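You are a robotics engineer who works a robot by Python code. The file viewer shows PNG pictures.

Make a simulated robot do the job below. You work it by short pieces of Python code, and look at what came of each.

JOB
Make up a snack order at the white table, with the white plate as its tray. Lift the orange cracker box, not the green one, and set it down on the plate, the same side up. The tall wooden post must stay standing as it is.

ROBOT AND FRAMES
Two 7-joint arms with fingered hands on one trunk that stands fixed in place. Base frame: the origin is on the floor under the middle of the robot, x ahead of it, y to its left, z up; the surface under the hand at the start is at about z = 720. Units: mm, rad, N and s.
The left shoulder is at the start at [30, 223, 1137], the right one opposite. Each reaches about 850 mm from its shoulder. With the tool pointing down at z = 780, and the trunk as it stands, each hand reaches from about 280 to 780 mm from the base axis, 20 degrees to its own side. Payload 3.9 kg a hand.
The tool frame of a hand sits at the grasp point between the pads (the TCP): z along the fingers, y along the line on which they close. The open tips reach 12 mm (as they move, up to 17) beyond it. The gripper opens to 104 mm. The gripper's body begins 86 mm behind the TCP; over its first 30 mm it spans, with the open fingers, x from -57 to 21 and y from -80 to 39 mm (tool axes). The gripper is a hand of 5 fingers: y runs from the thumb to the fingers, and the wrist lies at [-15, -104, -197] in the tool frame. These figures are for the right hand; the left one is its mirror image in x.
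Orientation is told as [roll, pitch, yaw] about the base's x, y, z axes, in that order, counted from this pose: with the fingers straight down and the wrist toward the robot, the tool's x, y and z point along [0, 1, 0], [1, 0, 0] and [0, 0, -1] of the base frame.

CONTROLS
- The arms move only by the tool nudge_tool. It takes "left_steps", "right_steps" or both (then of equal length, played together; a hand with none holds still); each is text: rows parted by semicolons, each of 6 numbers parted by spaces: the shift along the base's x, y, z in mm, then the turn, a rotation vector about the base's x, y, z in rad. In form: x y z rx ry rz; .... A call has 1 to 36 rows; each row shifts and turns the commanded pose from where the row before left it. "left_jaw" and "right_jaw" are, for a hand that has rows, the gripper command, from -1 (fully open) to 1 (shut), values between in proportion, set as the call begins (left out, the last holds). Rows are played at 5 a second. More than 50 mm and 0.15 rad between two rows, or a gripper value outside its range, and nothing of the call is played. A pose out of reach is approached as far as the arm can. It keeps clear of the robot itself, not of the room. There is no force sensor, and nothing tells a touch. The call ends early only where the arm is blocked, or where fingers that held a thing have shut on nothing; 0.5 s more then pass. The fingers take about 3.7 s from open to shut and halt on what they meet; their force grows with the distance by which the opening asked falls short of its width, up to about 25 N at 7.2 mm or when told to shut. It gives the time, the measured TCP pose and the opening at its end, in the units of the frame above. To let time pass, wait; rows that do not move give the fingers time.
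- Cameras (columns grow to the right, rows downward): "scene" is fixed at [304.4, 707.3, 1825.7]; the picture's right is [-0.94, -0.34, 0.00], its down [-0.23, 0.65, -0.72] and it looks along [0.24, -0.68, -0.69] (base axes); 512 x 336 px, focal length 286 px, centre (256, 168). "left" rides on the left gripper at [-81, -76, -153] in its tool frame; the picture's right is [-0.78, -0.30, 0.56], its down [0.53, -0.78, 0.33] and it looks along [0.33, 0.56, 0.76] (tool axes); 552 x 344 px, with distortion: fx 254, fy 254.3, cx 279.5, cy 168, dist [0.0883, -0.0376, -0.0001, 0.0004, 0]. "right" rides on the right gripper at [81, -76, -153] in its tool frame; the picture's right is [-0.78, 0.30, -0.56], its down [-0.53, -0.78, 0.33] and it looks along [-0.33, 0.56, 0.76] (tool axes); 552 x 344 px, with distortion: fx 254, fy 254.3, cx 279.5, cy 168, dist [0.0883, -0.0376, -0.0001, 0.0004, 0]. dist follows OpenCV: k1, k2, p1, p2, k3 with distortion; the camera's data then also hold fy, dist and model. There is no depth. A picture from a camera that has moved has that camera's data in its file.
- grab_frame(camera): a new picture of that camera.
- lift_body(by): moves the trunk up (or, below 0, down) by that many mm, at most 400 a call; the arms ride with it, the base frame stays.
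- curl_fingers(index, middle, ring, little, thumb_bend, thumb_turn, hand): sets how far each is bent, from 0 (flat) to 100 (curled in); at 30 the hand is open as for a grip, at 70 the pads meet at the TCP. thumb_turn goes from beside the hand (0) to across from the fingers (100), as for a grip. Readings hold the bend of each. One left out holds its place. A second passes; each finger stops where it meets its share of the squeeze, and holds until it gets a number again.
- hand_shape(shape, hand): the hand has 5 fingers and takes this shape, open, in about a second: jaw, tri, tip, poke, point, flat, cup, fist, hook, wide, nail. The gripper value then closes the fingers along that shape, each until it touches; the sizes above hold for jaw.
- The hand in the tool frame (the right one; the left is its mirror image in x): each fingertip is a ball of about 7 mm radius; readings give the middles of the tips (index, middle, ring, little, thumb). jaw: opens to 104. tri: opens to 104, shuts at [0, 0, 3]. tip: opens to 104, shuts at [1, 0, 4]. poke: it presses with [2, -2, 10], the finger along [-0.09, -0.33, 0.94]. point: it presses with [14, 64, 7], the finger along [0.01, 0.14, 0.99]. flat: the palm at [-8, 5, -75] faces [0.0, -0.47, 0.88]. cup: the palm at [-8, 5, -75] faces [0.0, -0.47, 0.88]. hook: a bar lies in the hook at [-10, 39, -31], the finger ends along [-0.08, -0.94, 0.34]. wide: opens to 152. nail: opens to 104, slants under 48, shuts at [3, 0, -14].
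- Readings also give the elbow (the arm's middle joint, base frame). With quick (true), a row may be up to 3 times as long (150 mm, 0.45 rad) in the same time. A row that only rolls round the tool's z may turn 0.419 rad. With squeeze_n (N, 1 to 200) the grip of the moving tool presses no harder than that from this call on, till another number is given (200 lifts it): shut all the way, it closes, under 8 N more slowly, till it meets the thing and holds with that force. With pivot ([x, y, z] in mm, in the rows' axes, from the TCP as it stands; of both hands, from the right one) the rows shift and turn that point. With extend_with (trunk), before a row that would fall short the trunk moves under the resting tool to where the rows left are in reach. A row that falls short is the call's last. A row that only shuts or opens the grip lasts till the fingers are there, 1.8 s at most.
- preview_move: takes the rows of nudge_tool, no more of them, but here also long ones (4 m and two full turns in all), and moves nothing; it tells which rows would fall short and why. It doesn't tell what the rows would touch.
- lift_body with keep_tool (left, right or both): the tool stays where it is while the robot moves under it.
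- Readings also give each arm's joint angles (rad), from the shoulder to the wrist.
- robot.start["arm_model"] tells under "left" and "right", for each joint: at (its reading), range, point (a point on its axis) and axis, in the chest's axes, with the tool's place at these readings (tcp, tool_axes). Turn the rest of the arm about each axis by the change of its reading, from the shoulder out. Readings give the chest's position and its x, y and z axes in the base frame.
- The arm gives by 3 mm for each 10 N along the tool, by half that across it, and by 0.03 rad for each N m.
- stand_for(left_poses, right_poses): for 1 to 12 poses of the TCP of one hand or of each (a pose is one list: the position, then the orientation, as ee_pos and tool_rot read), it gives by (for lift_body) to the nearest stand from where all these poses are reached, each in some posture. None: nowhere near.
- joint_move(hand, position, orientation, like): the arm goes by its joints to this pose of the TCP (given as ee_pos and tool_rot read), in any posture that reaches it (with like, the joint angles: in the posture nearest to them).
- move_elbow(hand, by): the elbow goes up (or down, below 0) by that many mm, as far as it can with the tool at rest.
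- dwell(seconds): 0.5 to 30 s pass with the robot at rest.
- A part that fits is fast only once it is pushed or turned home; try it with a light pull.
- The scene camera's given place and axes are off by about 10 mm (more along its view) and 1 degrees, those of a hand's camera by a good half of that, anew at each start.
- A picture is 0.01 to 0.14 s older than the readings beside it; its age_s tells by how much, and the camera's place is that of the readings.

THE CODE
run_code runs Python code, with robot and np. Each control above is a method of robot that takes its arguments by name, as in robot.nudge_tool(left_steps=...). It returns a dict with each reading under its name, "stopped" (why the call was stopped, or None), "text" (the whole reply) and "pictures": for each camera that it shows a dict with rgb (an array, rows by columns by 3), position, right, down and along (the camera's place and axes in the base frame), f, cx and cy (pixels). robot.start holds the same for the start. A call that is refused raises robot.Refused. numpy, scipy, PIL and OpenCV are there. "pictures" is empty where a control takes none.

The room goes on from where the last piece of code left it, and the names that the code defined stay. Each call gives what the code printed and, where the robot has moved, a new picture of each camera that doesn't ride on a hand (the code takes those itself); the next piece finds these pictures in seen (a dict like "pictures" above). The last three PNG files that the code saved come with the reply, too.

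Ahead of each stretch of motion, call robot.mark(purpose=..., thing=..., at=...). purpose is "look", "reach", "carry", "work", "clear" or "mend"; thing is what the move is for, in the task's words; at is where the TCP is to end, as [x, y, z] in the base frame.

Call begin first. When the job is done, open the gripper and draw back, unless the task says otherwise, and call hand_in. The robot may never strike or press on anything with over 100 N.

Request:
begin()

```text
The code runs in /workdir/runs/start0.
time_s: 0.0
left_ee_pos: [360.3, 248.6, 1450.1]
left_tool_rot: [-0.001, 0.001, -0.001]
left_width: 103.5
left_shape: jaw
left_bend: [30.0, 30.0, 30.0, 30.0, 30.0, 97.0]
left_fingertips: [[-5.5, 57.7, 2.7], [10.5, 58.8, 3.5], [27.9, 60.3, 0.2], [43.4, 57.4, -19.1], [0.3, -59.2, 1.7]]
left_joint angles: [-0.241, 2.56, 1.361, 1.089, 1.967, -1.925, 0.525]
left_elbow: [122.3, 387.3, 1407.7]
right_ee_pos: [435.2, -31.6, 1419.5]
right_tool_rot: [-0.002, 0.0, 0.0]
right_width: 103.6
right_shape: jaw
right_bend: [30.0, 30.0, 30.0, 30.0, 30.0, 97.0]
right_fingertips: [[6.9, 58.7, 2.7], [-10.8, 59.3, 4.2], [-28.3, 59.1, 0.0], [-42.7, 57.7, -19.8], [-0.7, -59.1, 2.1]]
right_joint angles: [2.632, 0.093, -1.518, 0.82, -1.368, 1.864, -2.374]
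right_elbow: [207.5, -233.0, 1412.1]
trunk travel left (down, up): [-254.0, 137.0]
chest position: [-10.2, 2.1, 1138.8]
chest axes: [[0.9976, -0.0003, -0.0693], [0.0002, 1.0, -0.0011], [0.0693, 0.0011, 0.9976]]
at 0 s; pictures: scene
```

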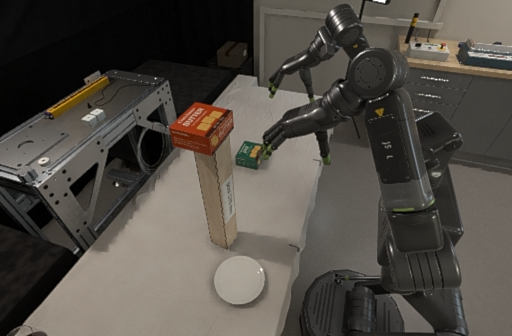

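```python
from PIL import Image
import cv2
print(robot.start.keys())
print(robot.start['text'])
print(robot.start['arm_model'])
P={}
for c in ['scene','left','right']:
    r=robot.grab_frame(camera=c)
    p=r['pictures'][c]; P[c]=p
    print(c,{k:v for k,v in p.items() if k!='rgb'})
    im=Image.fromarray(p['rgb']); im=im.resize((im.width*3,im.height*3),Image.LANCZOS); im.save(f'{c}0.png')
```

```text
dict_keys(['stopped', 'text', 'time_s', 'left_ee_pos', 'left_tool_rot', 'left_width', 'left_shape', 'left_bend', 'left_fingertips', 'left_joint angles', 'left_elbow', 'right_ee_pos', 'right_tool_rot', 'right_width', 'right_shape', 'right_bend', 'right_fingertips', 'right_joint angles', 'right_elbow', 'trunk travel left (down, up)', 'chest position', 'chest axes', 'pictures', 'arm_model'])
time_s: 0.0
left_ee_pos: [360.3, 248.6, 1450.1]
left_tool_rot: [-0.001, 0.001, -0.001]
left_width: 103.5
left_shape: jaw
left_bend: [30.0, 30.0, 30.0, 30.0, 30.0, 97.0]
left_fingertips: [[-5.5, 57.7, 2.7], [10.5, 58.8, 3.5], [27.9, 60.3, 0.2], [43.4, 57.4, -19.1], [0.3, -59.2, 1.7]]
left_joint angles: [-0.241, 2.56, 1.361, 1.089, 1.967, -1.925, 0.525]
left_elbow: [122.3, 387.3, 1407.7]
right_ee_pos: [435.2, -31.6, 1419.5]
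right_tool_rot: [-0.002, 0.0, 0.0]
right_width: 103.6
right_shape: jaw
right_bend: [30.0, 30.0, 30.0, 30.0, 30.0, 97.0]
right_fingertips: [[6.9, 58.7, 2.7], [-10.8, 59.3, 4.2], [-28.3, 59.1, 0.0], [-42.7, 57.7, -19.8], [-0.7, -59.1, 2.1]]
right_joint angles: [2.632, 0.093, -1.518, 0.82, -1.368, 1.864, -2.374]
right_elbow: [207.5, -233.0, 1412.1]
trunk travel left (down, up): [-254.0, 137.0]
chest position: [-10.2, 2.1, 1138.8]
chest axes: [[0.9976, -0.0003, -0.0693], [0.0002, 1.0, -0.0011], [0.0693, 0.0011, 0.9976]]
{'left': {'at': [-0.24173, 2.55987, 1.36188, 1.08943, 1.96699, -1.9251, 0.52552], 'range': [[-1.15192, 2.96706], [-0.40143, 2.56563], [-2.56563, 2.56563], [0.03491, 2.51327], [-2.86234, 2.86234], [-2.00713, 2.00713], [-3.00197, 3.00197]], 'point': [[39.5, 152.3, 0.8], [39.5, 221.8, 0.8], [59.1, 275.7, 80.6], [111.5, 385.2, 276.2], [149.2, 356.9, 363.1], [228.4, 260.1, 526.3], [264.5, 260.1, 484.8]], 'axis': [[0.0001, -1.0, -0.0011], [0.971, 0.0003, -0.239], [-0.1996, -0.5486, -0.8119], [0.9227, 0.1738, -0.3443], [-0.3849, 0.4709, -0.7938], [-0.3784, -0.865, -0.3296], [-0.6561, -0.0006, 0.7547]], 'slides': [False, False, False, False, False, False, False], 'tcp': [346.3, 245.2, 336.8], 'tool_axes': [[-0.0003, 1.0, 0.0005], [0.9976, 0.0003, 0.0698], [0.0698, 0.0006, -0.9976]]}, 'right': {'at': [2.63161, 0.09268, -1.51791, 0.8203, -1.36921, 1.86488, -2.37452], 'range': [[-1.15192, 2.96706], [-0.40143, 2.56563], [-2.56563, 2.56563], [0.03491, 2.51327], [-2.86234, 2.86234], [-2.00713, 2.00713], [-3.00197, 3.00197]], 'point': [[39.5, -154.8, 0.4], [39.5, -224.3, 0.4], [87.3, -233.5, 85.8], [198.6, -235.0, 287.2], [237.7, -185.7, 363.4], [305.7, -49.3, 501.5], [341.7, -49.3, 460.0]], 'axis': [[0.0001, -1.0, -0.0011], [0.873, 0.0006, -0.4878], [0.4857, -0.0935, 0.8691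], [-0.8741, -0.0533, 0.4828], [0.3304, 0.6634, 0.6714], [-0.5239, 0.7206, -0.4542], [0.6556, 0.0008, -0.7551]], 'slides': [False, False, False, False, False, False, False], 'tcp': [423.5, -34.1, 312.0], 'tool_axes': [[0.0002, 1.0, 0.0012], [0.9976, -0.0003, 0.0692], [0.0692, 0.0012, -0.9976]]}}
scene {'position': array([ 304.4,  707.3, 1825.7]), 'right': array([-0.9416, -0.3367,  0.    ]), 'down': array([-0.2337,  0.6534, -0.7201]), 'along': array([ 0.2425, -0.678 , -0.6939]), 'f': 286.0, 'cx': 256.0, 'cy': 168.0, 'age_s': 0.096}
left {'position': array([ 284.6,  167.2, 1603.2]), 'right': array([-0.2968, -0.7769, -0.5553]), 'down': array([-0.7775,  0.5341, -0.3318]), 'along': array([ 0.5543,  0.3332, -0.7626]), 'f': 254.0, 'cx': 279.5, 'cy': 168.0, 'fy': 254.3, 'dist': array([ 0.0883, -0.0376, -0.0001,  0.0004,  0.    ]), 'model': 'radial', 'age_s': 0.118}
right {'position': array([ 358.6,   50. , 1571.8]), 'right': array([ 0.295 , -0.7765,  0.5567]), 'down': array([-0.7772, -0.534 , -0.3328]), 'along': array([ 0.5558, -0.3345, -0.7611]), 'f': 254.0, 'cx': 279.5, 'cy': 168.0, 'fy': 254.3, 'dist': array([ 0.0883, -0.0376, -0.0001,  0.0004,  0.    ]), 'model': 'radial', 'age_s': 0.086}
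at 0 s; pictures: scene0.png, left0.png, right0.png
```

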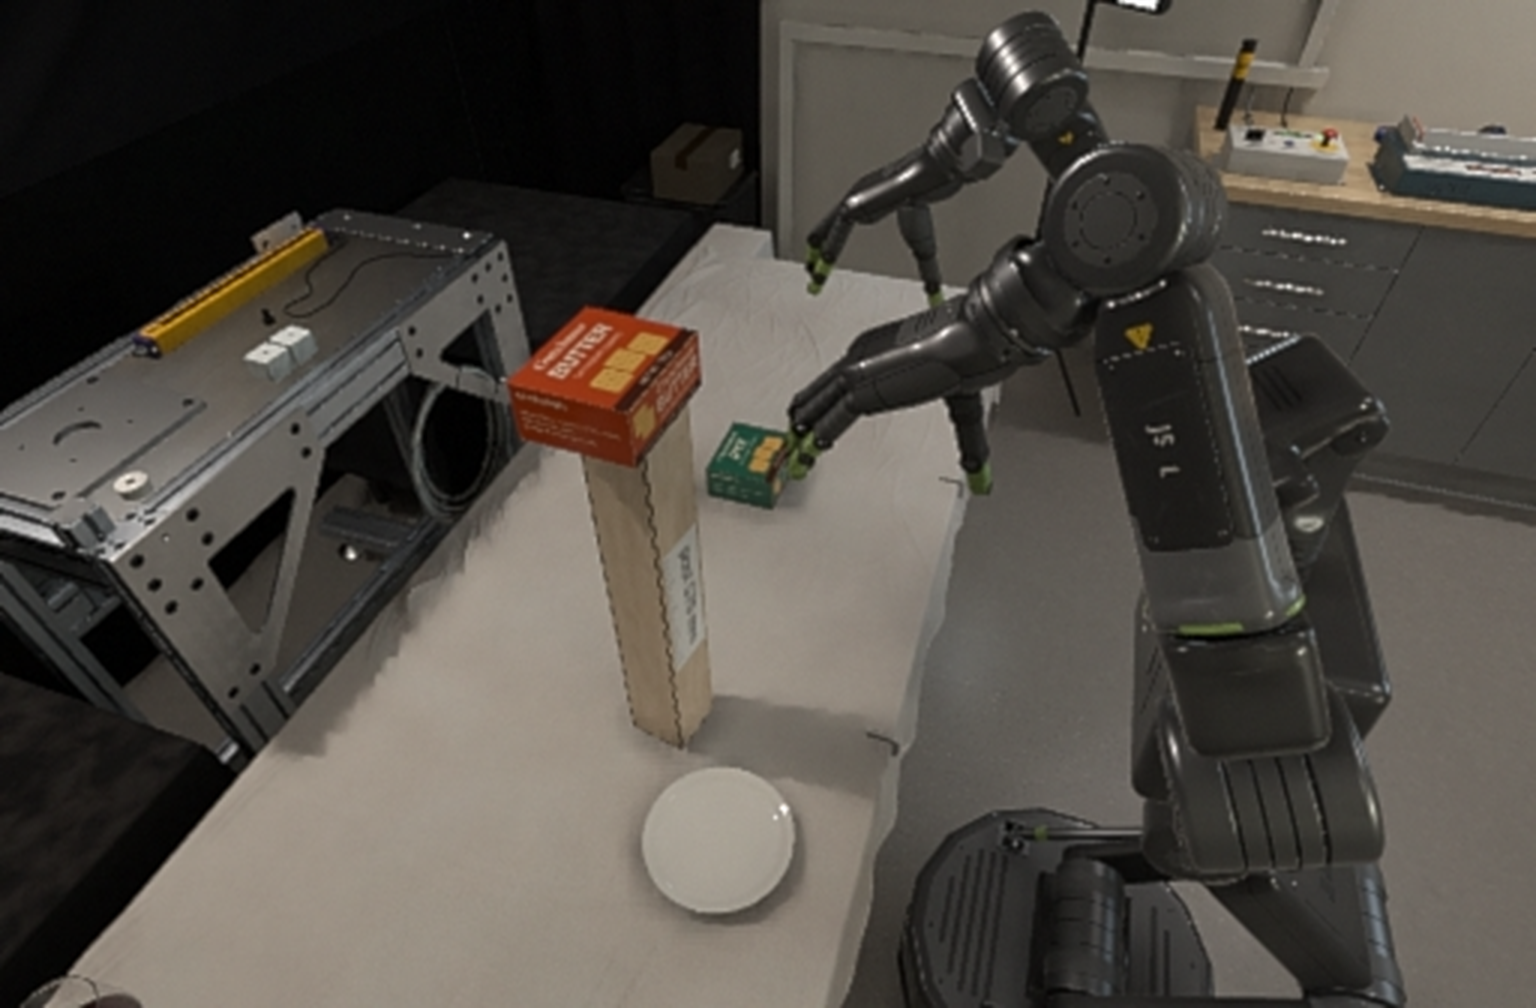

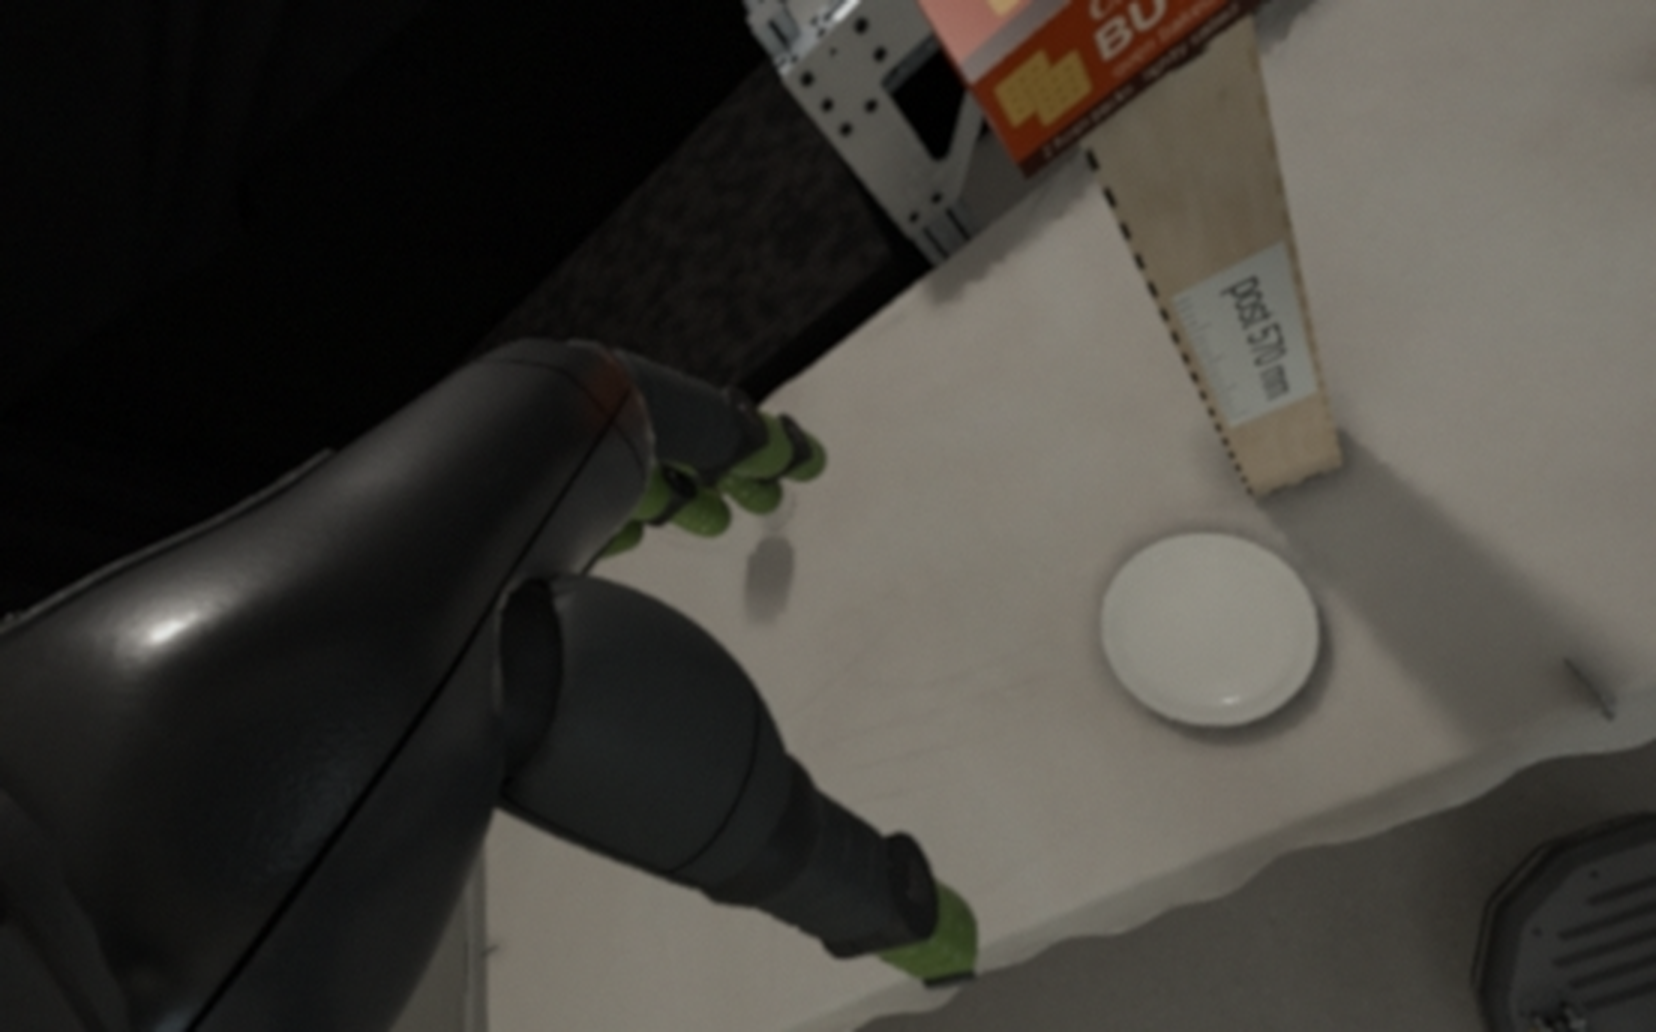

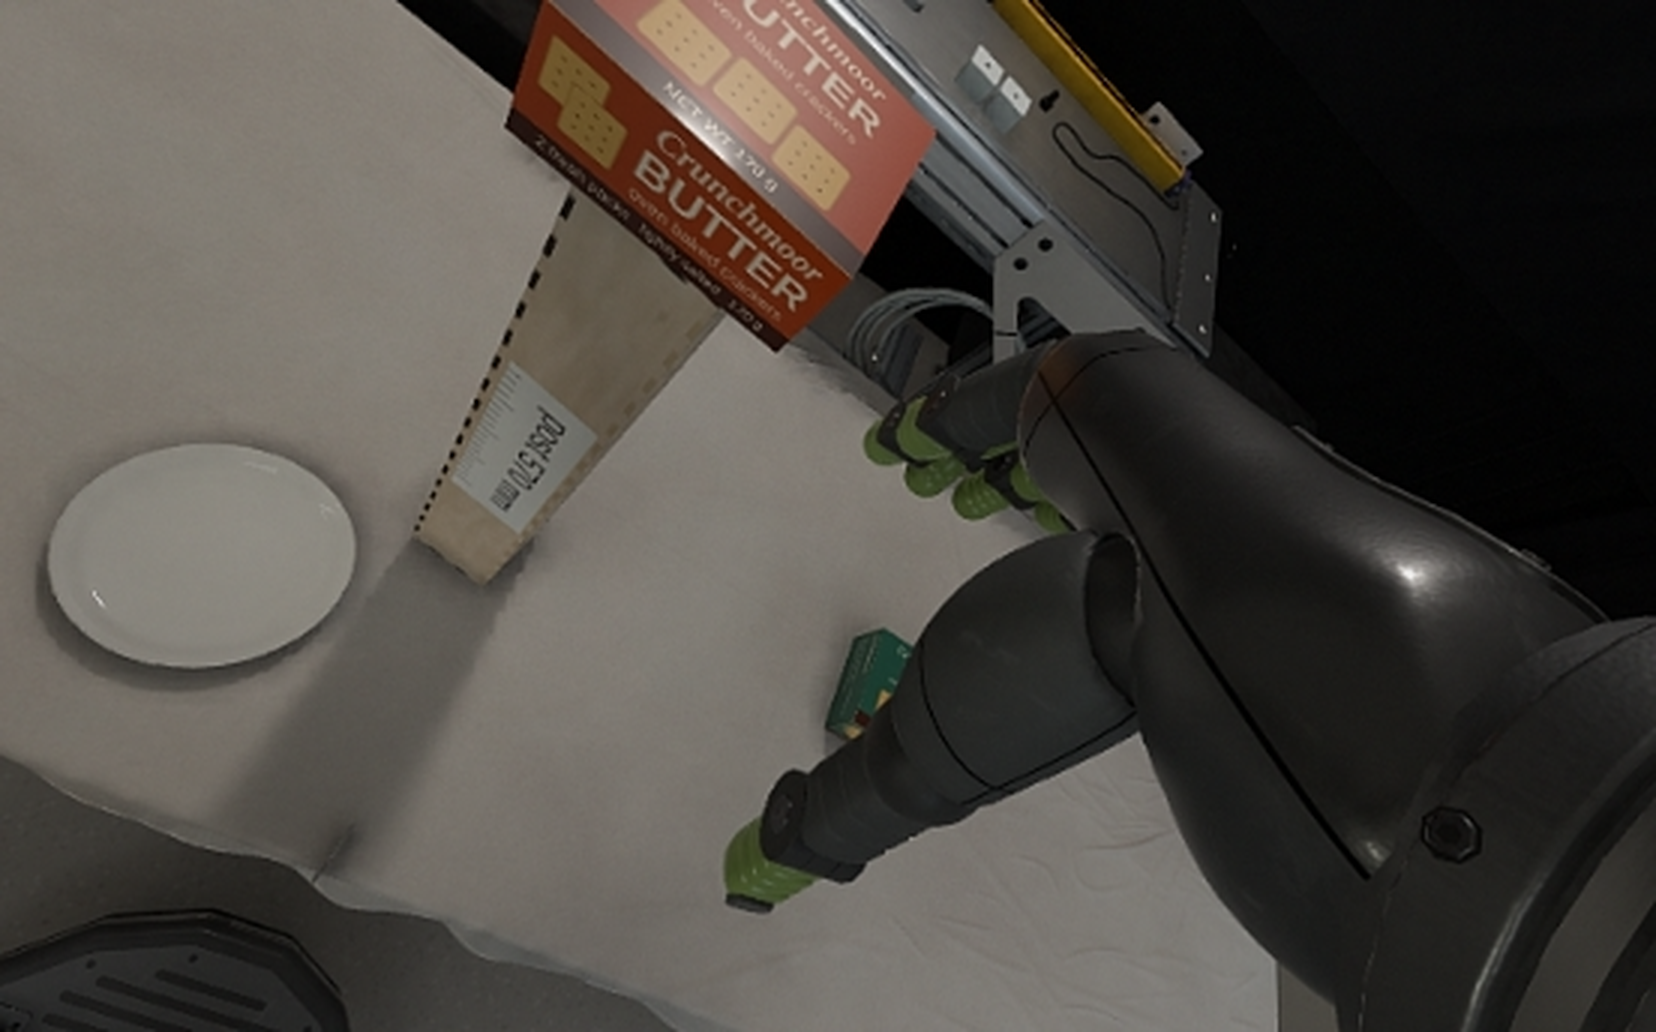

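```python
from PIL import ImageDraw
def crop(p,x0,y0,x1,y1,s,name,pts=None,gain=1.0):
    a=np.clip(p['rgb'].astype(float)*gain,0,255).astype(np.uint8)
    im=Image.fromarray(a).crop((x0,y0,x1,y1)).resize(((x1-x0)*s,(y1-y0)*s),Image.BICUBIC)
    d=ImageDraw.Draw(im)
    for x in range((x0//10+1)*10,x1,10):
        X=(x-x0+.5)*s; d.line([(X,0),(X,8)],fill=(0,255,255)); d.text((X+2,8),str(x),fill=(0,255,255))
    for y in range((y0//10+1)*10,y1,10):
        Y=(y-y0+.5)*s; d.line([(0,Y),(8,Y)],fill=(0,255,255)); d.text((10,Y-5),str(y),fill=(0,255,255))
    if pts is not None:
        for u,v in pts:
            X=(u-x0+.5)*s;Y=(v-y0+.5)*s; d.ellipse([X-3,Y-3,X+3,Y+3],outline=(0,255,0))
    im.save(name)
crop(P['scene'],160,90,250,170,12,'a.png',gain=1.4)
crop(P['right'],155,0,325,130,8,'b.png',gain=1.4)
crop(P['left'],295,0,455,175,6,'c.png',gain=1.4)
```

```text
at 0 s; pictures: a.png, b.png, c.png
```

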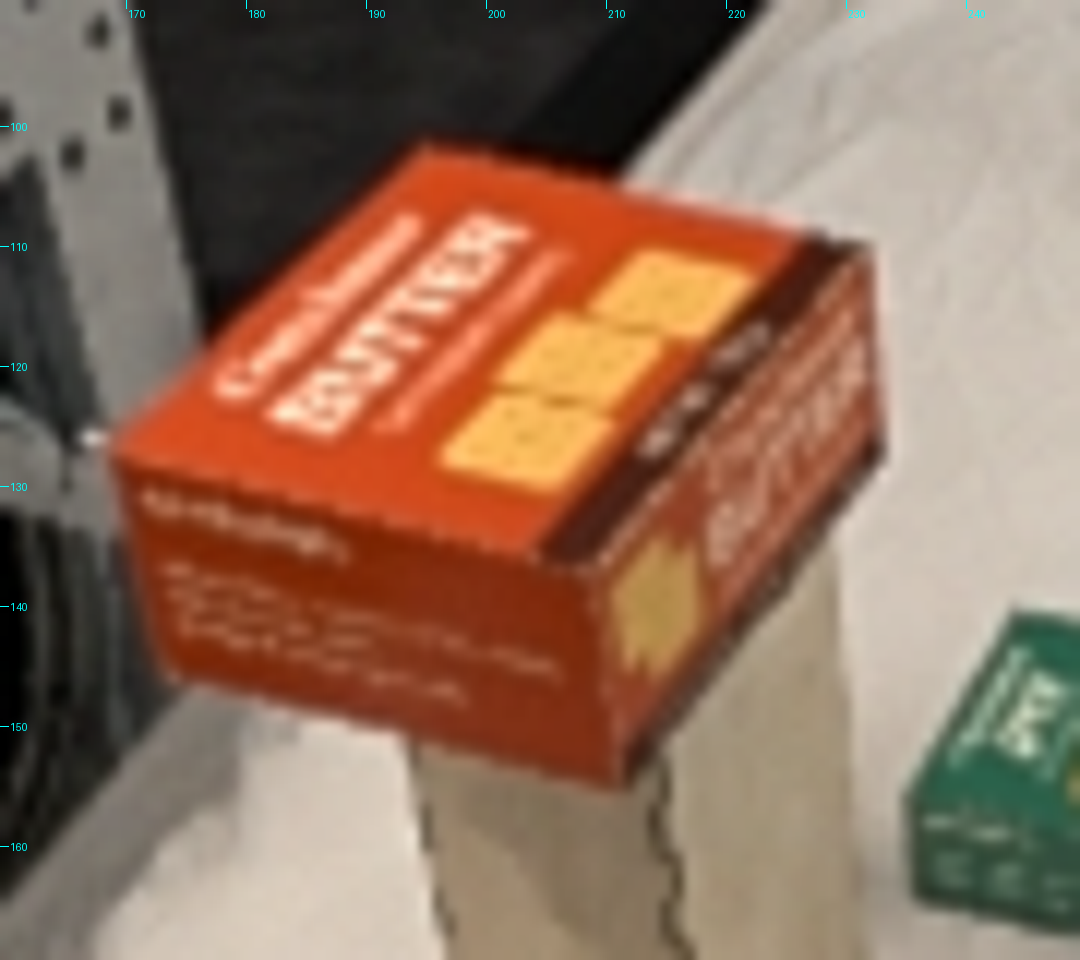

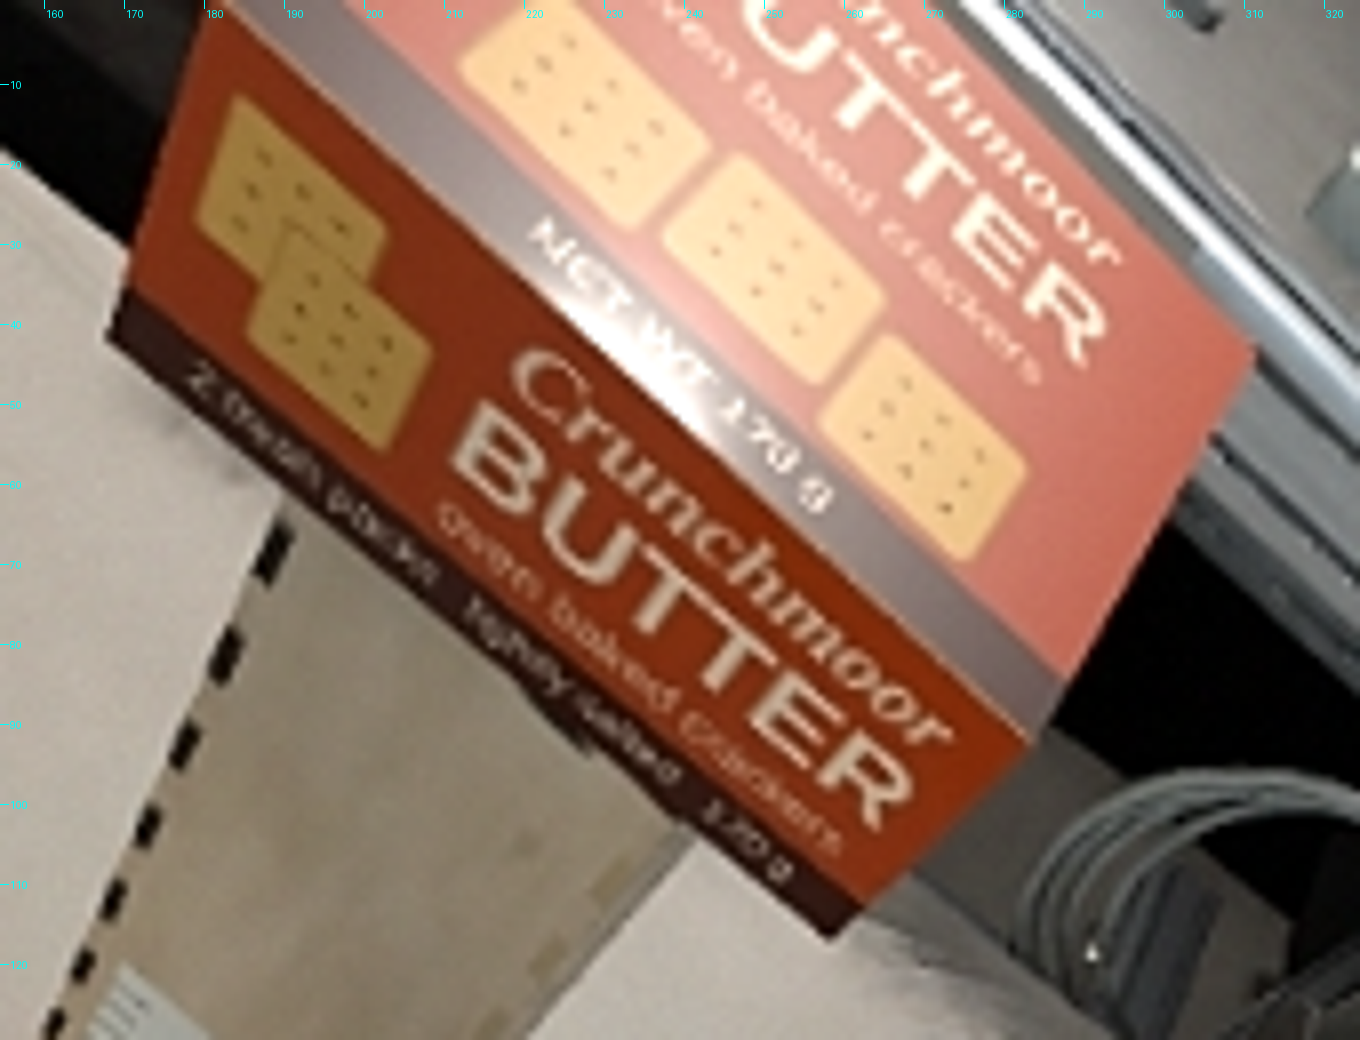

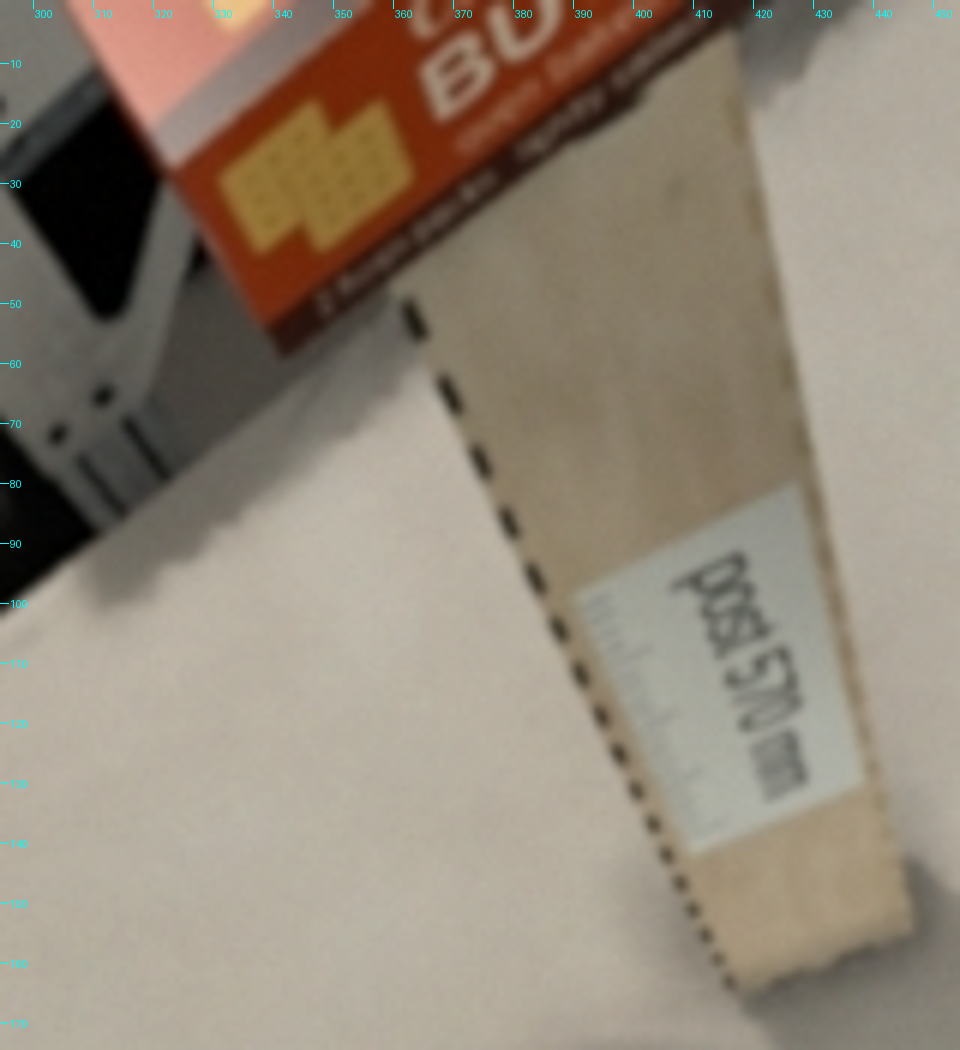

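```python
from scipy.optimize import least_squares
from scipy.spatial.transform import Rotation as Rot
def proj(p,X,d=None):
    X=np.atleast_2d(X).astype(float)
    R=np.array([p['right'],p['down'],p['along']]); c=np.array(p['position'],float)
    if d is not None:
        c=c+d[:3]@R; R=Rot.from_rotvec(d[3:]).as_matrix()@R
    Y=(X-c)@R.T; x=Y[:,0]/Y[:,2]; y=Y[:,1]/Y[:,2]
    if 'dist' in p:
        k1,k2,p1,p2,k3=p['dist']; r2=x*x+y*y; g=1+k1*r2+k2*r2**2+k3*r2**3
        x,y=x*g+2*p1*x*y+p2*(r2+2*x*x), y*g+p1*(r2+2*y*y)+2*p2*x*y
    return np.c_[p['f']*x+p['cx'],p.get('fy',p['f'])*y+p['cy']]
def ray(p,uv,d=None):
    uv=np.atleast_2d(uv).astype(float)
    K=np.array([[p['f'],0,p['cx']],[0,p.get('fy',p['f']),p['cy']],[0,0,1]])
    n=cv2.undistortPoints(uv.reshape(-1,1,2),K,np.array(p.get('dist',np.zeros(5)),float)).reshape(-1,2)
    R=np.array([p['right'],p['down'],p['along']]); c=np.array(p['position'],float)
    if d is not None:
        c=c+d[:3]@R; R=Rot.from_rotvec(d[3:]).as_matrix()@R
    return c,np.c_[n,np.ones(len(n))]@R
def onz(p,uv,z,d=None):
    c,v=ray(p,uv,d); return c+v*((z-c[2])/v[:,2])[:,None]
def corner(b,n):
    cx,cy,z0,yaw,dx,dy,h=b
    l=np.array([(-1 if n[0]=='N' else 1)*dx/2,(1 if n[1]=='L' else -1)*dy/2])
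    c,s=np.cos(yaw),np.sin(yaw)
    return np.array([cx+c*l[0]-s*l[1],cy+s*l[0]+c*l[1],z0+(h if n[2]=='T' else 0)])
obsB={'scene':{'FLT':(168.5,127.2),'FRT':(194.9,101.3),'NRT':(232.2,109.9),'NLT':(208.7,137.2),'NLB':(211.2,155.5),'NRB':(233.3,127.8),'FLB':(173.5,146.0)},
'right':{'NLB':(167.6,41.8),'NRB':(258.5,117.3),'NRT':(283.3,92.3),'FRT':(311.8,43),'NLT':(180.4,-2.4)},
'left':{'NLB':(341.8,59.5),'NLT':(322.8,28.8)}}
obsP={'scene':{'NLB':(227.2,249.2),'NRB':(236.8,235.5),'FLB':(210.8,241.2)},'left':{'NLB':(417.8,165.3),'NRB':(447,154.5)},'right':{'NLB':(137.8,178.5),'NRB':(160.5,194.8)}}
crop(P['scene'],195,220,285,315,11,'a.png',gain=1.4)
crop(P['right'],5,135,185,240,8,'b.png',gain=1.6)
crop(P['left'],355,140,460,250,9,'c.png',gain=1.6)
cams=['scene','left','right']
def res(v):
    b=v[:7]; po=np.r_[v[7:13],570]; D={c:v[13+6*i:19+6*i] for i,c in enumerate(cams)}
    r=[]
    for c in cams:
        for n,uv in obsB[c].items(): r+=list((proj(P[c],corner(b,n),D[c])[0]-uv)/0.6)
        for n,uv in obsP[c].items(): r+=list((proj(P[c],corner(po,n),D[c])[0]-uv)/1.0)
        s=1 if c=='scene' else .55
        r+=list(D[c][:3]/(7*s))+list(D[c][3:]/(0.012*s))
    r+=[(po[2]-720)/5,(b[2]-po[2]-570)/2]
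    return np.array(r)
v0=np.r_[560,150,1290,0,100,130,55,560,150,720,0,80,80,np.zeros(18)]
s=least_squares(res,v0,x_scale='jac')
np.set_printoptions(precision=3,suppress=True,linewidth=150)
print(s.x[:7],s.x[7:13],s.x[13:].reshape(3,6),s.cost,sep='\n')
print(np.sqrt(np.diag(np.linalg.inv(s.jac.T@s.jac)))[:13])
print(s.fun)
```

```text
[ 690.995   60.582 1285.11    -0.055  131.643  151.491   67.947]
[672.88   57.162 715.661  -0.165  87.171  82.074]
[[ 3.64  -7.512  0.867 -0.015 -0.014 -0.015]
 [ 0.27  -0.432  2.705 -0.003  0.013 -0.001]
 [ 0.166 -0.88  -3.682  0.006  0.005  0.006]]
11.898467357733871
[4.827 3.333 3.488 0.008 1.771 1.759 1.003 5.631 4.583 3.643 0.031 5.739 2.556]
[-0.153 -0.403  0.768  0.957 -0.163 -0.069  0.013 -0.145  0.266  0.478  0.014  0.062 -0.674 -0.986  0.109  0.112  0.126 -0.342  0.009 -0.019  0.52
 -1.073  0.124 -1.234 -1.126 -1.209 -0.666  0.9    0.901 -0.616 -0.262 -0.335 -0.778 -0.368  0.07  -0.112  0.703 -0.477  2.019 -0.121 -0.492 -0.351
 -0.217 -0.333  0.717 -0.202 -0.176  0.142  0.138  0.313 -0.077  0.329 -0.052  0.893  0.043 -0.229 -0.956  0.867  0.785  0.978 -0.868 -0.275]
at 0 s; pictures: a.png, b.png, c.png
```

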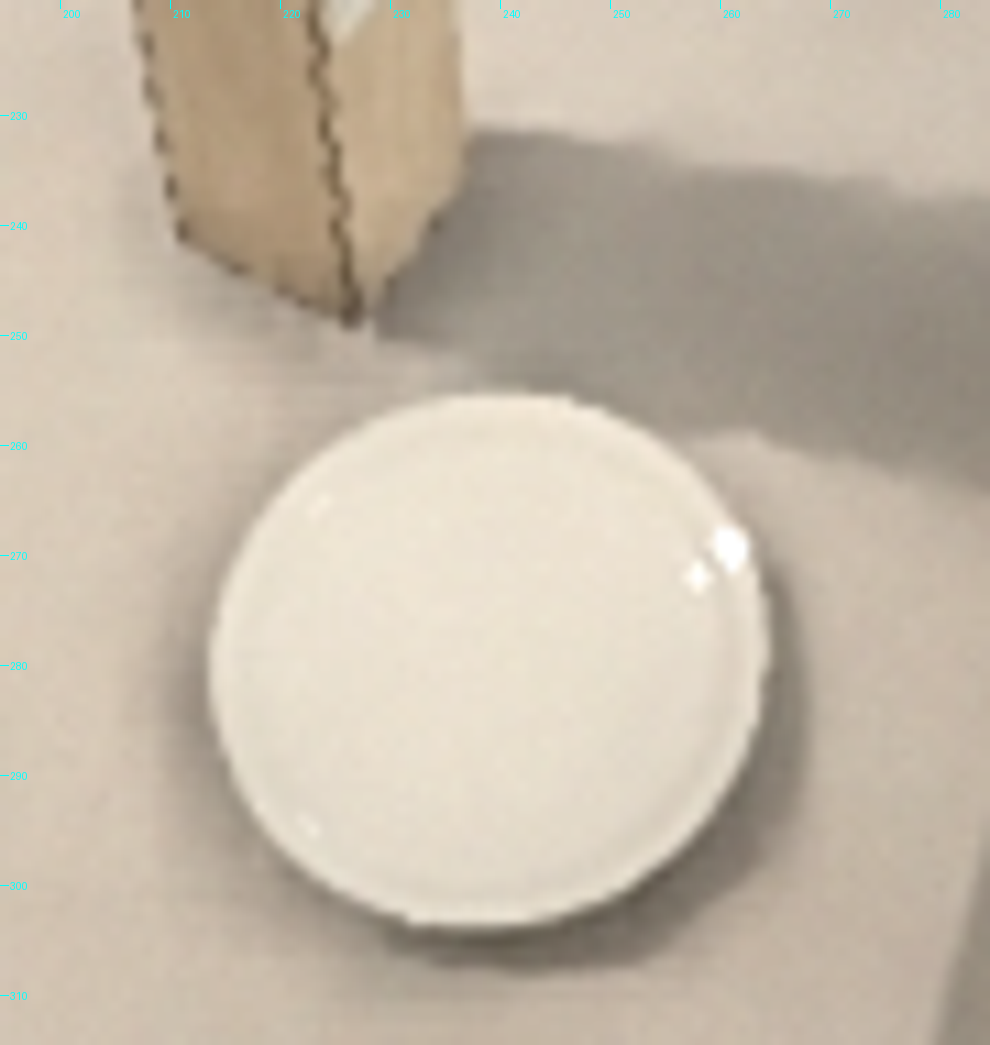

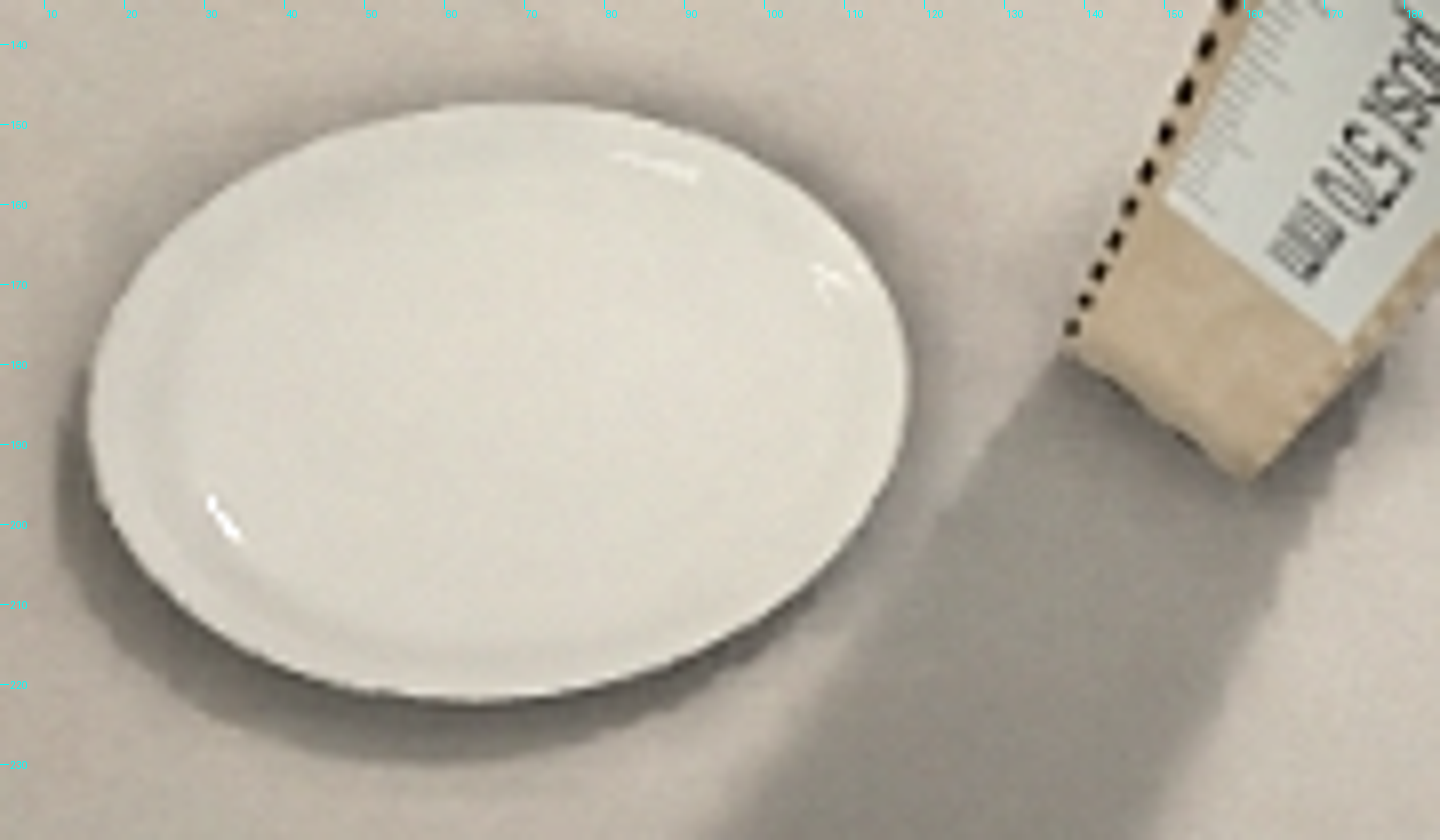

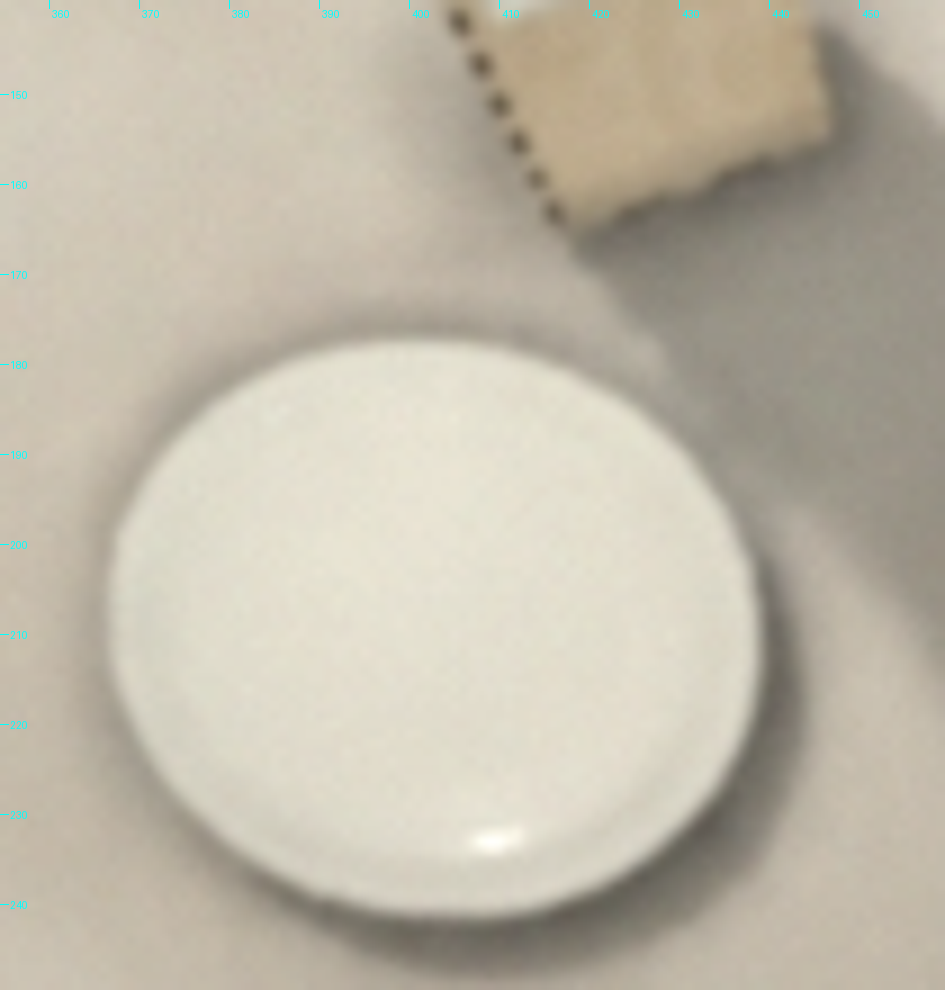

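```python
from scipy.ndimage import map_coordinates, gaussian_filter
def rim(p,c,ax,ay,n=36):
    g=gaussian_filter(p['rgb'].astype(float).mean(2),0.6); out=[]
    for t in np.linspace(0,2*np.pi,n,endpoint=False):
        rs=np.linspace(.85,1.15,121); x=c[0]+ax*rs*np.cos(t); y=c[1]+ay*rs*np.sin(t)
        v=map_coordinates(g,[y,x],order=3); i=np.argmin(np.gradient(v)); out.append((x[i],y[i]))
    return np.array(out)
rims={'scene':rim(P['scene'],(239,279.5),25.5,24.3),'right':rim(P['right'],(66.7,184.5),51.3,37.5),'left':rim(P['left'],(402.8,209.3),36.3,32.2)}
# post vertical edge points
def cp(x0,y0,s,L): return [(x0+X/s-.5,y0+Y/s-.5) for X,Y in L]
edges={'scene':{'NL':cp(160,90,12,[(660,770),(682,950)])+cp(195,220,11,[(318,10),(352,315)]),'FL':cp(160,90,12,[(412,750),(446,950)])+cp(195,220,11,[(134,10),(178,235)]),'NR':cp(160,90,12,[(838,560),(866,950)])+cp(195,220,11,[(460,10),(467,150)])},
'right':{'NL':cp(155,0,8,[(275,540),(52,1025)])+cp(5,135,8,[(1205,45),(1068,328)])},
'left':{'NL':cp(295,0,6,[(408,315),(558,625),(730,985)]),'NR':cp(295,0,6,[(740,50),(815,450),(900,850)])}}
def res(v,useH=True):
    b=v[:7]; po=np.r_[v[7:13],570]; D={c:v[13+6*i:19+6*i] for i,c in enumerate(cams)}; pl=v[31:35]
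    r=[]
    for c in cams:
        for n,uv in obsB[c].items(): r+=list((proj(P[c],corner(b,n),D[c])[0]-uv)/0.5)
        for n,uv in obsP[c].items(): r+=list((proj(P[c],corner(po,n),D[c])[0]-uv)/1.2)
        for n,L in edges[c].items():
            a,bb=proj(P[c],[corner(po,n+'B'),corner(po,n+'T')],D[c])
            A=corner(po,n+'B')
            cc,vs=ray(P[c],L,D[c]); nn=np.cross(A-cc,[0,0,1]); nn/=np.linalg.norm(nn)
            r+=list(vs@nn*P[c]['f']/0.9)
        X=onz(P[c],rims[c],pl[2],D[c]); r+=list((np.linalg.norm(X[:,:2]-pl[:2],axis=1)-pl[3])/3)
        s=1 if c=='scene' else .55
        r+=list(D[c][:3]/(7*s))+list(D[c][3:]/(0.012*s))
    r+=[(po[2]-720)/4,(b[2]-po[2]-570)/(2 if useH else 200)]
    return np.array(r)
for u in (False,True):
    s2=least_squares(res,np.r_[s.x,560,250,740,100],x_scale='jac',args=(u,))
    print(s2.x[:7],s2.x[7:13],s2.x[13:31].reshape(3,6),s2.x[31:],s2.cost,sep='\n')
    print(np.sqrt(np.diag(np.linalg.inv(s2.jac.T@s2.jac)))[np.r_[0:13,31:35]])
D={c:s2.x[13+6*i:19+6*i] for i,c in enumerate(cams)}
# green box
print(onz(P['scene'],[(236,164.5),(257.5,168.5)],720,D['scene']))
print(onz(P['scene'],[(235,155.5),(244,140.5)],720+60,D['scene']))
# fingertips check
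def Rtool(rpy): return Rot.from_euler('xyz',rpy).as_matrix()@np.array([[0,1,0],[1,0,0],[0,0,-1.]])
st=robot.start
tips={h:np.array(st[h+'_ee_pos'])+np.array(st[h+'_fingertips'])@Rtool(st[h+'_tool_rot']).T for h in ('left','right')}
crop(P['scene'],245,60,345,180,8,'a.png',pts=proj(P['scene'],np.r_[tips['left'],tips['right']],D['scene']),gain=1.5)
crop(P['left'],170,110,360,344,4,'b.png',pts=proj(P['left'],tips['left'],D['left']),gain=1.5)
crop(P['right'],220,110,400,344,4,'c.png',pts=proj(P['right'],tips['right'],D['right']),gain=1.5)
```

```text
[ 688.832   60.641 1285.157   -0.054  131.387  151.822   68.025]
[669.111  57.04  718.653  -0.174  85.852  85.072]
[[ 3.799 -6.633  0.882 -0.015 -0.015 -0.015]
 [ 0.892 -0.787  6.022 -0.003  0.012 -0.001]
 [ 0.99   0.31  -5.738  0.007  0.007  0.009]]
[534.231 219.974 739.346  99.571]
18.655633040045082
[4.399 3.218 2.894 0.006 1.539 1.443 0.819 4.477 3.438 3.846 0.024 2.802 1.422 4.191 3.286 5.945 0.75 ]
[ 688.749   60.638 1285.869   -0.054  131.448  151.782   67.974]
[669.389  56.887 716.666  -0.174  85.802  85.253]
[[ 4.124 -7.749 -0.074 -0.014 -0.015 -0.015]
 [ 0.47  -1.078  5.506 -0.003  0.012 -0.002]
 [ 1.326  0.042 -6.259  0.007  0.007  0.01 ]]
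[534.338 220.069 738.672  99.713]
19.004332714034412
[4.398 3.218 2.767 0.006 1.538 1.443 0.816 4.468 3.434 3.019 0.024 2.805 1.408 4.193 3.285 5.899 0.731]
[[ 797.283 -416.61   720.   ]
 [ 669.22  -423.75   720.   ]]
[[ 803.389 -424.708  780.   ]
 [ 802.89  -570.341  780.   ]]
at 0 s; pictures: a.png, b.png, c.png
```

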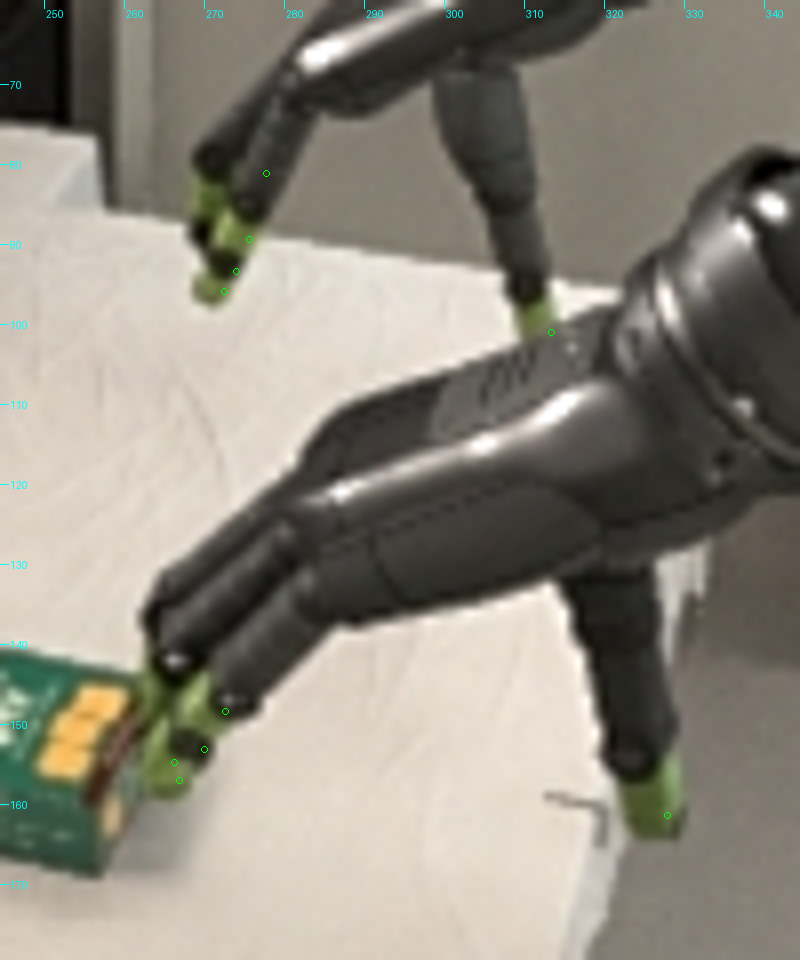

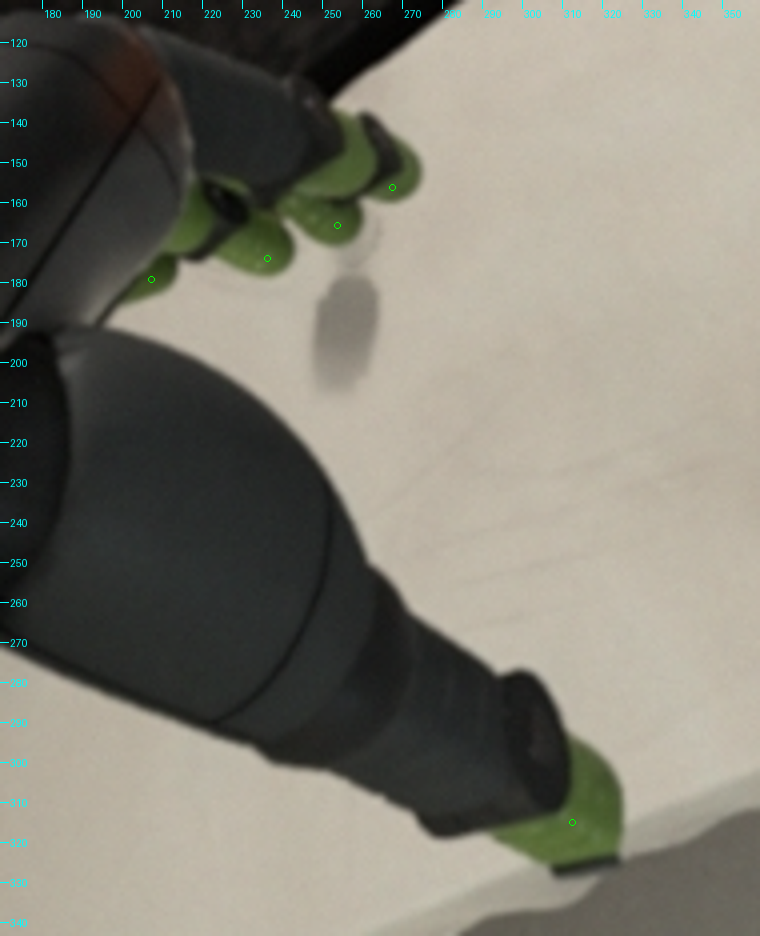

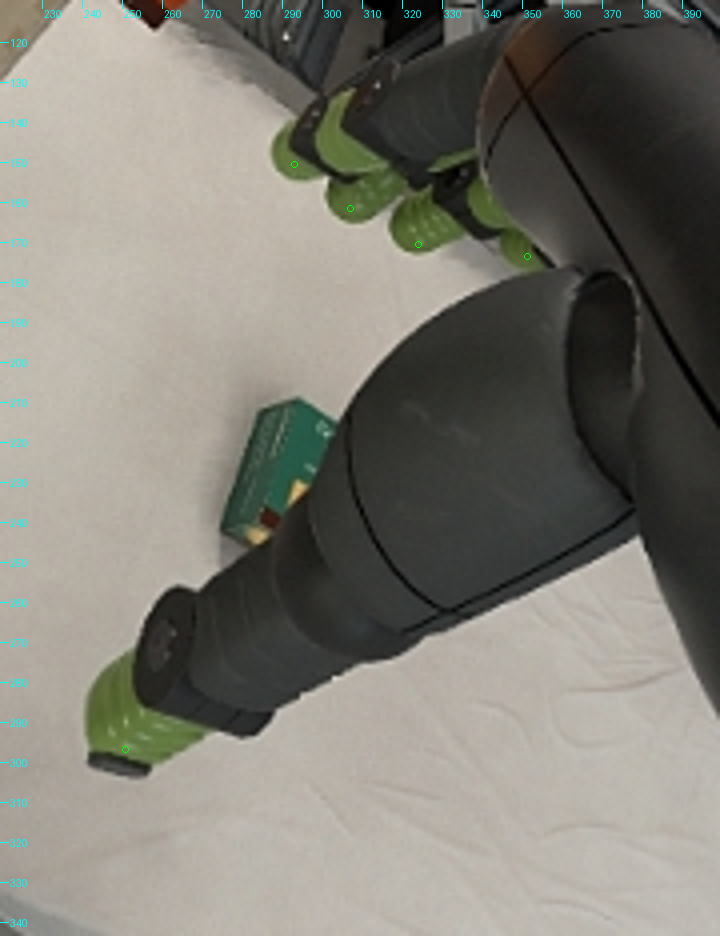

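```python
for pitch in (0,-0.1,-0.2):
    for z in (1325,1400):
        r=robot.stand_for(left_poses=[[689,50,z,0,pitch,-0.054]])
        print(pitch,z,r['text'])
for pitch in (0,-0.15):
    r=robot.stand_for(left_poses=[[534,210,780,0,pitch,-0.054]]); print(r['text'])
    r=robot.stand_for(left_poses=[[689,50,1380,0,pitch,-0.054],[534,210,780,0,pitch,-0.054]]); print(r['text'])
r=robot.preview_move(left_steps="329 -198 -60 0 0 -0.054; 0 0 -65 0 0 0"); print(r['text'])
r=robot.preview_move(left_steps="329 -198 -60 0 -0.15 -0.054; 0 0 -65 0 0 0"); print(r['text'])
```

```text
0 1325 by: None
0 1400 by: None
-0.1 1325 by: None
-0.1 1400 by: None
-0.2 1325 by: None
-0.2 1400 by: None
by: 0.0
by: None
by: 0.0
by: None
left hand would fall short: row 1, 2 (row 1: joint 2, 6 at its end (1 is at the shoulder); short by 377.0 mm and 0.052 rad; no clear posture reaches the last pose from here; it does with the tool turned by [-0.035, -0.524, 0.0] rad about the base axes; with extend_with the robot looks for a place from which the rows are in reach)
left fingertips at the last pose, as now bent (base frame): [[746.0, 40.0, 1323.0], [748.0, 57.0, 1322.0], [750.0, 74.0, 1326.0], [747.0, 89.0, 1345.0], [629.0, 52.0, 1324.0]]
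left hand would fall short: row 1, 2 (row 1: joint 2, 6 at its end (1 is at the shoulder); short by 377.0 mm and 0.157 rad; the last pose is in reach with the trunk moved by 100.0 mm; with extend_with the robot looks for a place from which the rows are in reach)
left fingertips at the last pose, as now bent (base frame): [[746.0, 40.0, 1332.0], [748.0, 57.0, 1331.0], [749.0, 74.0, 1335.0], [744.0, 89.0, 1353.0], [630.0, 52.0, 1315.0]]
at 0 s; pictures: scene
```

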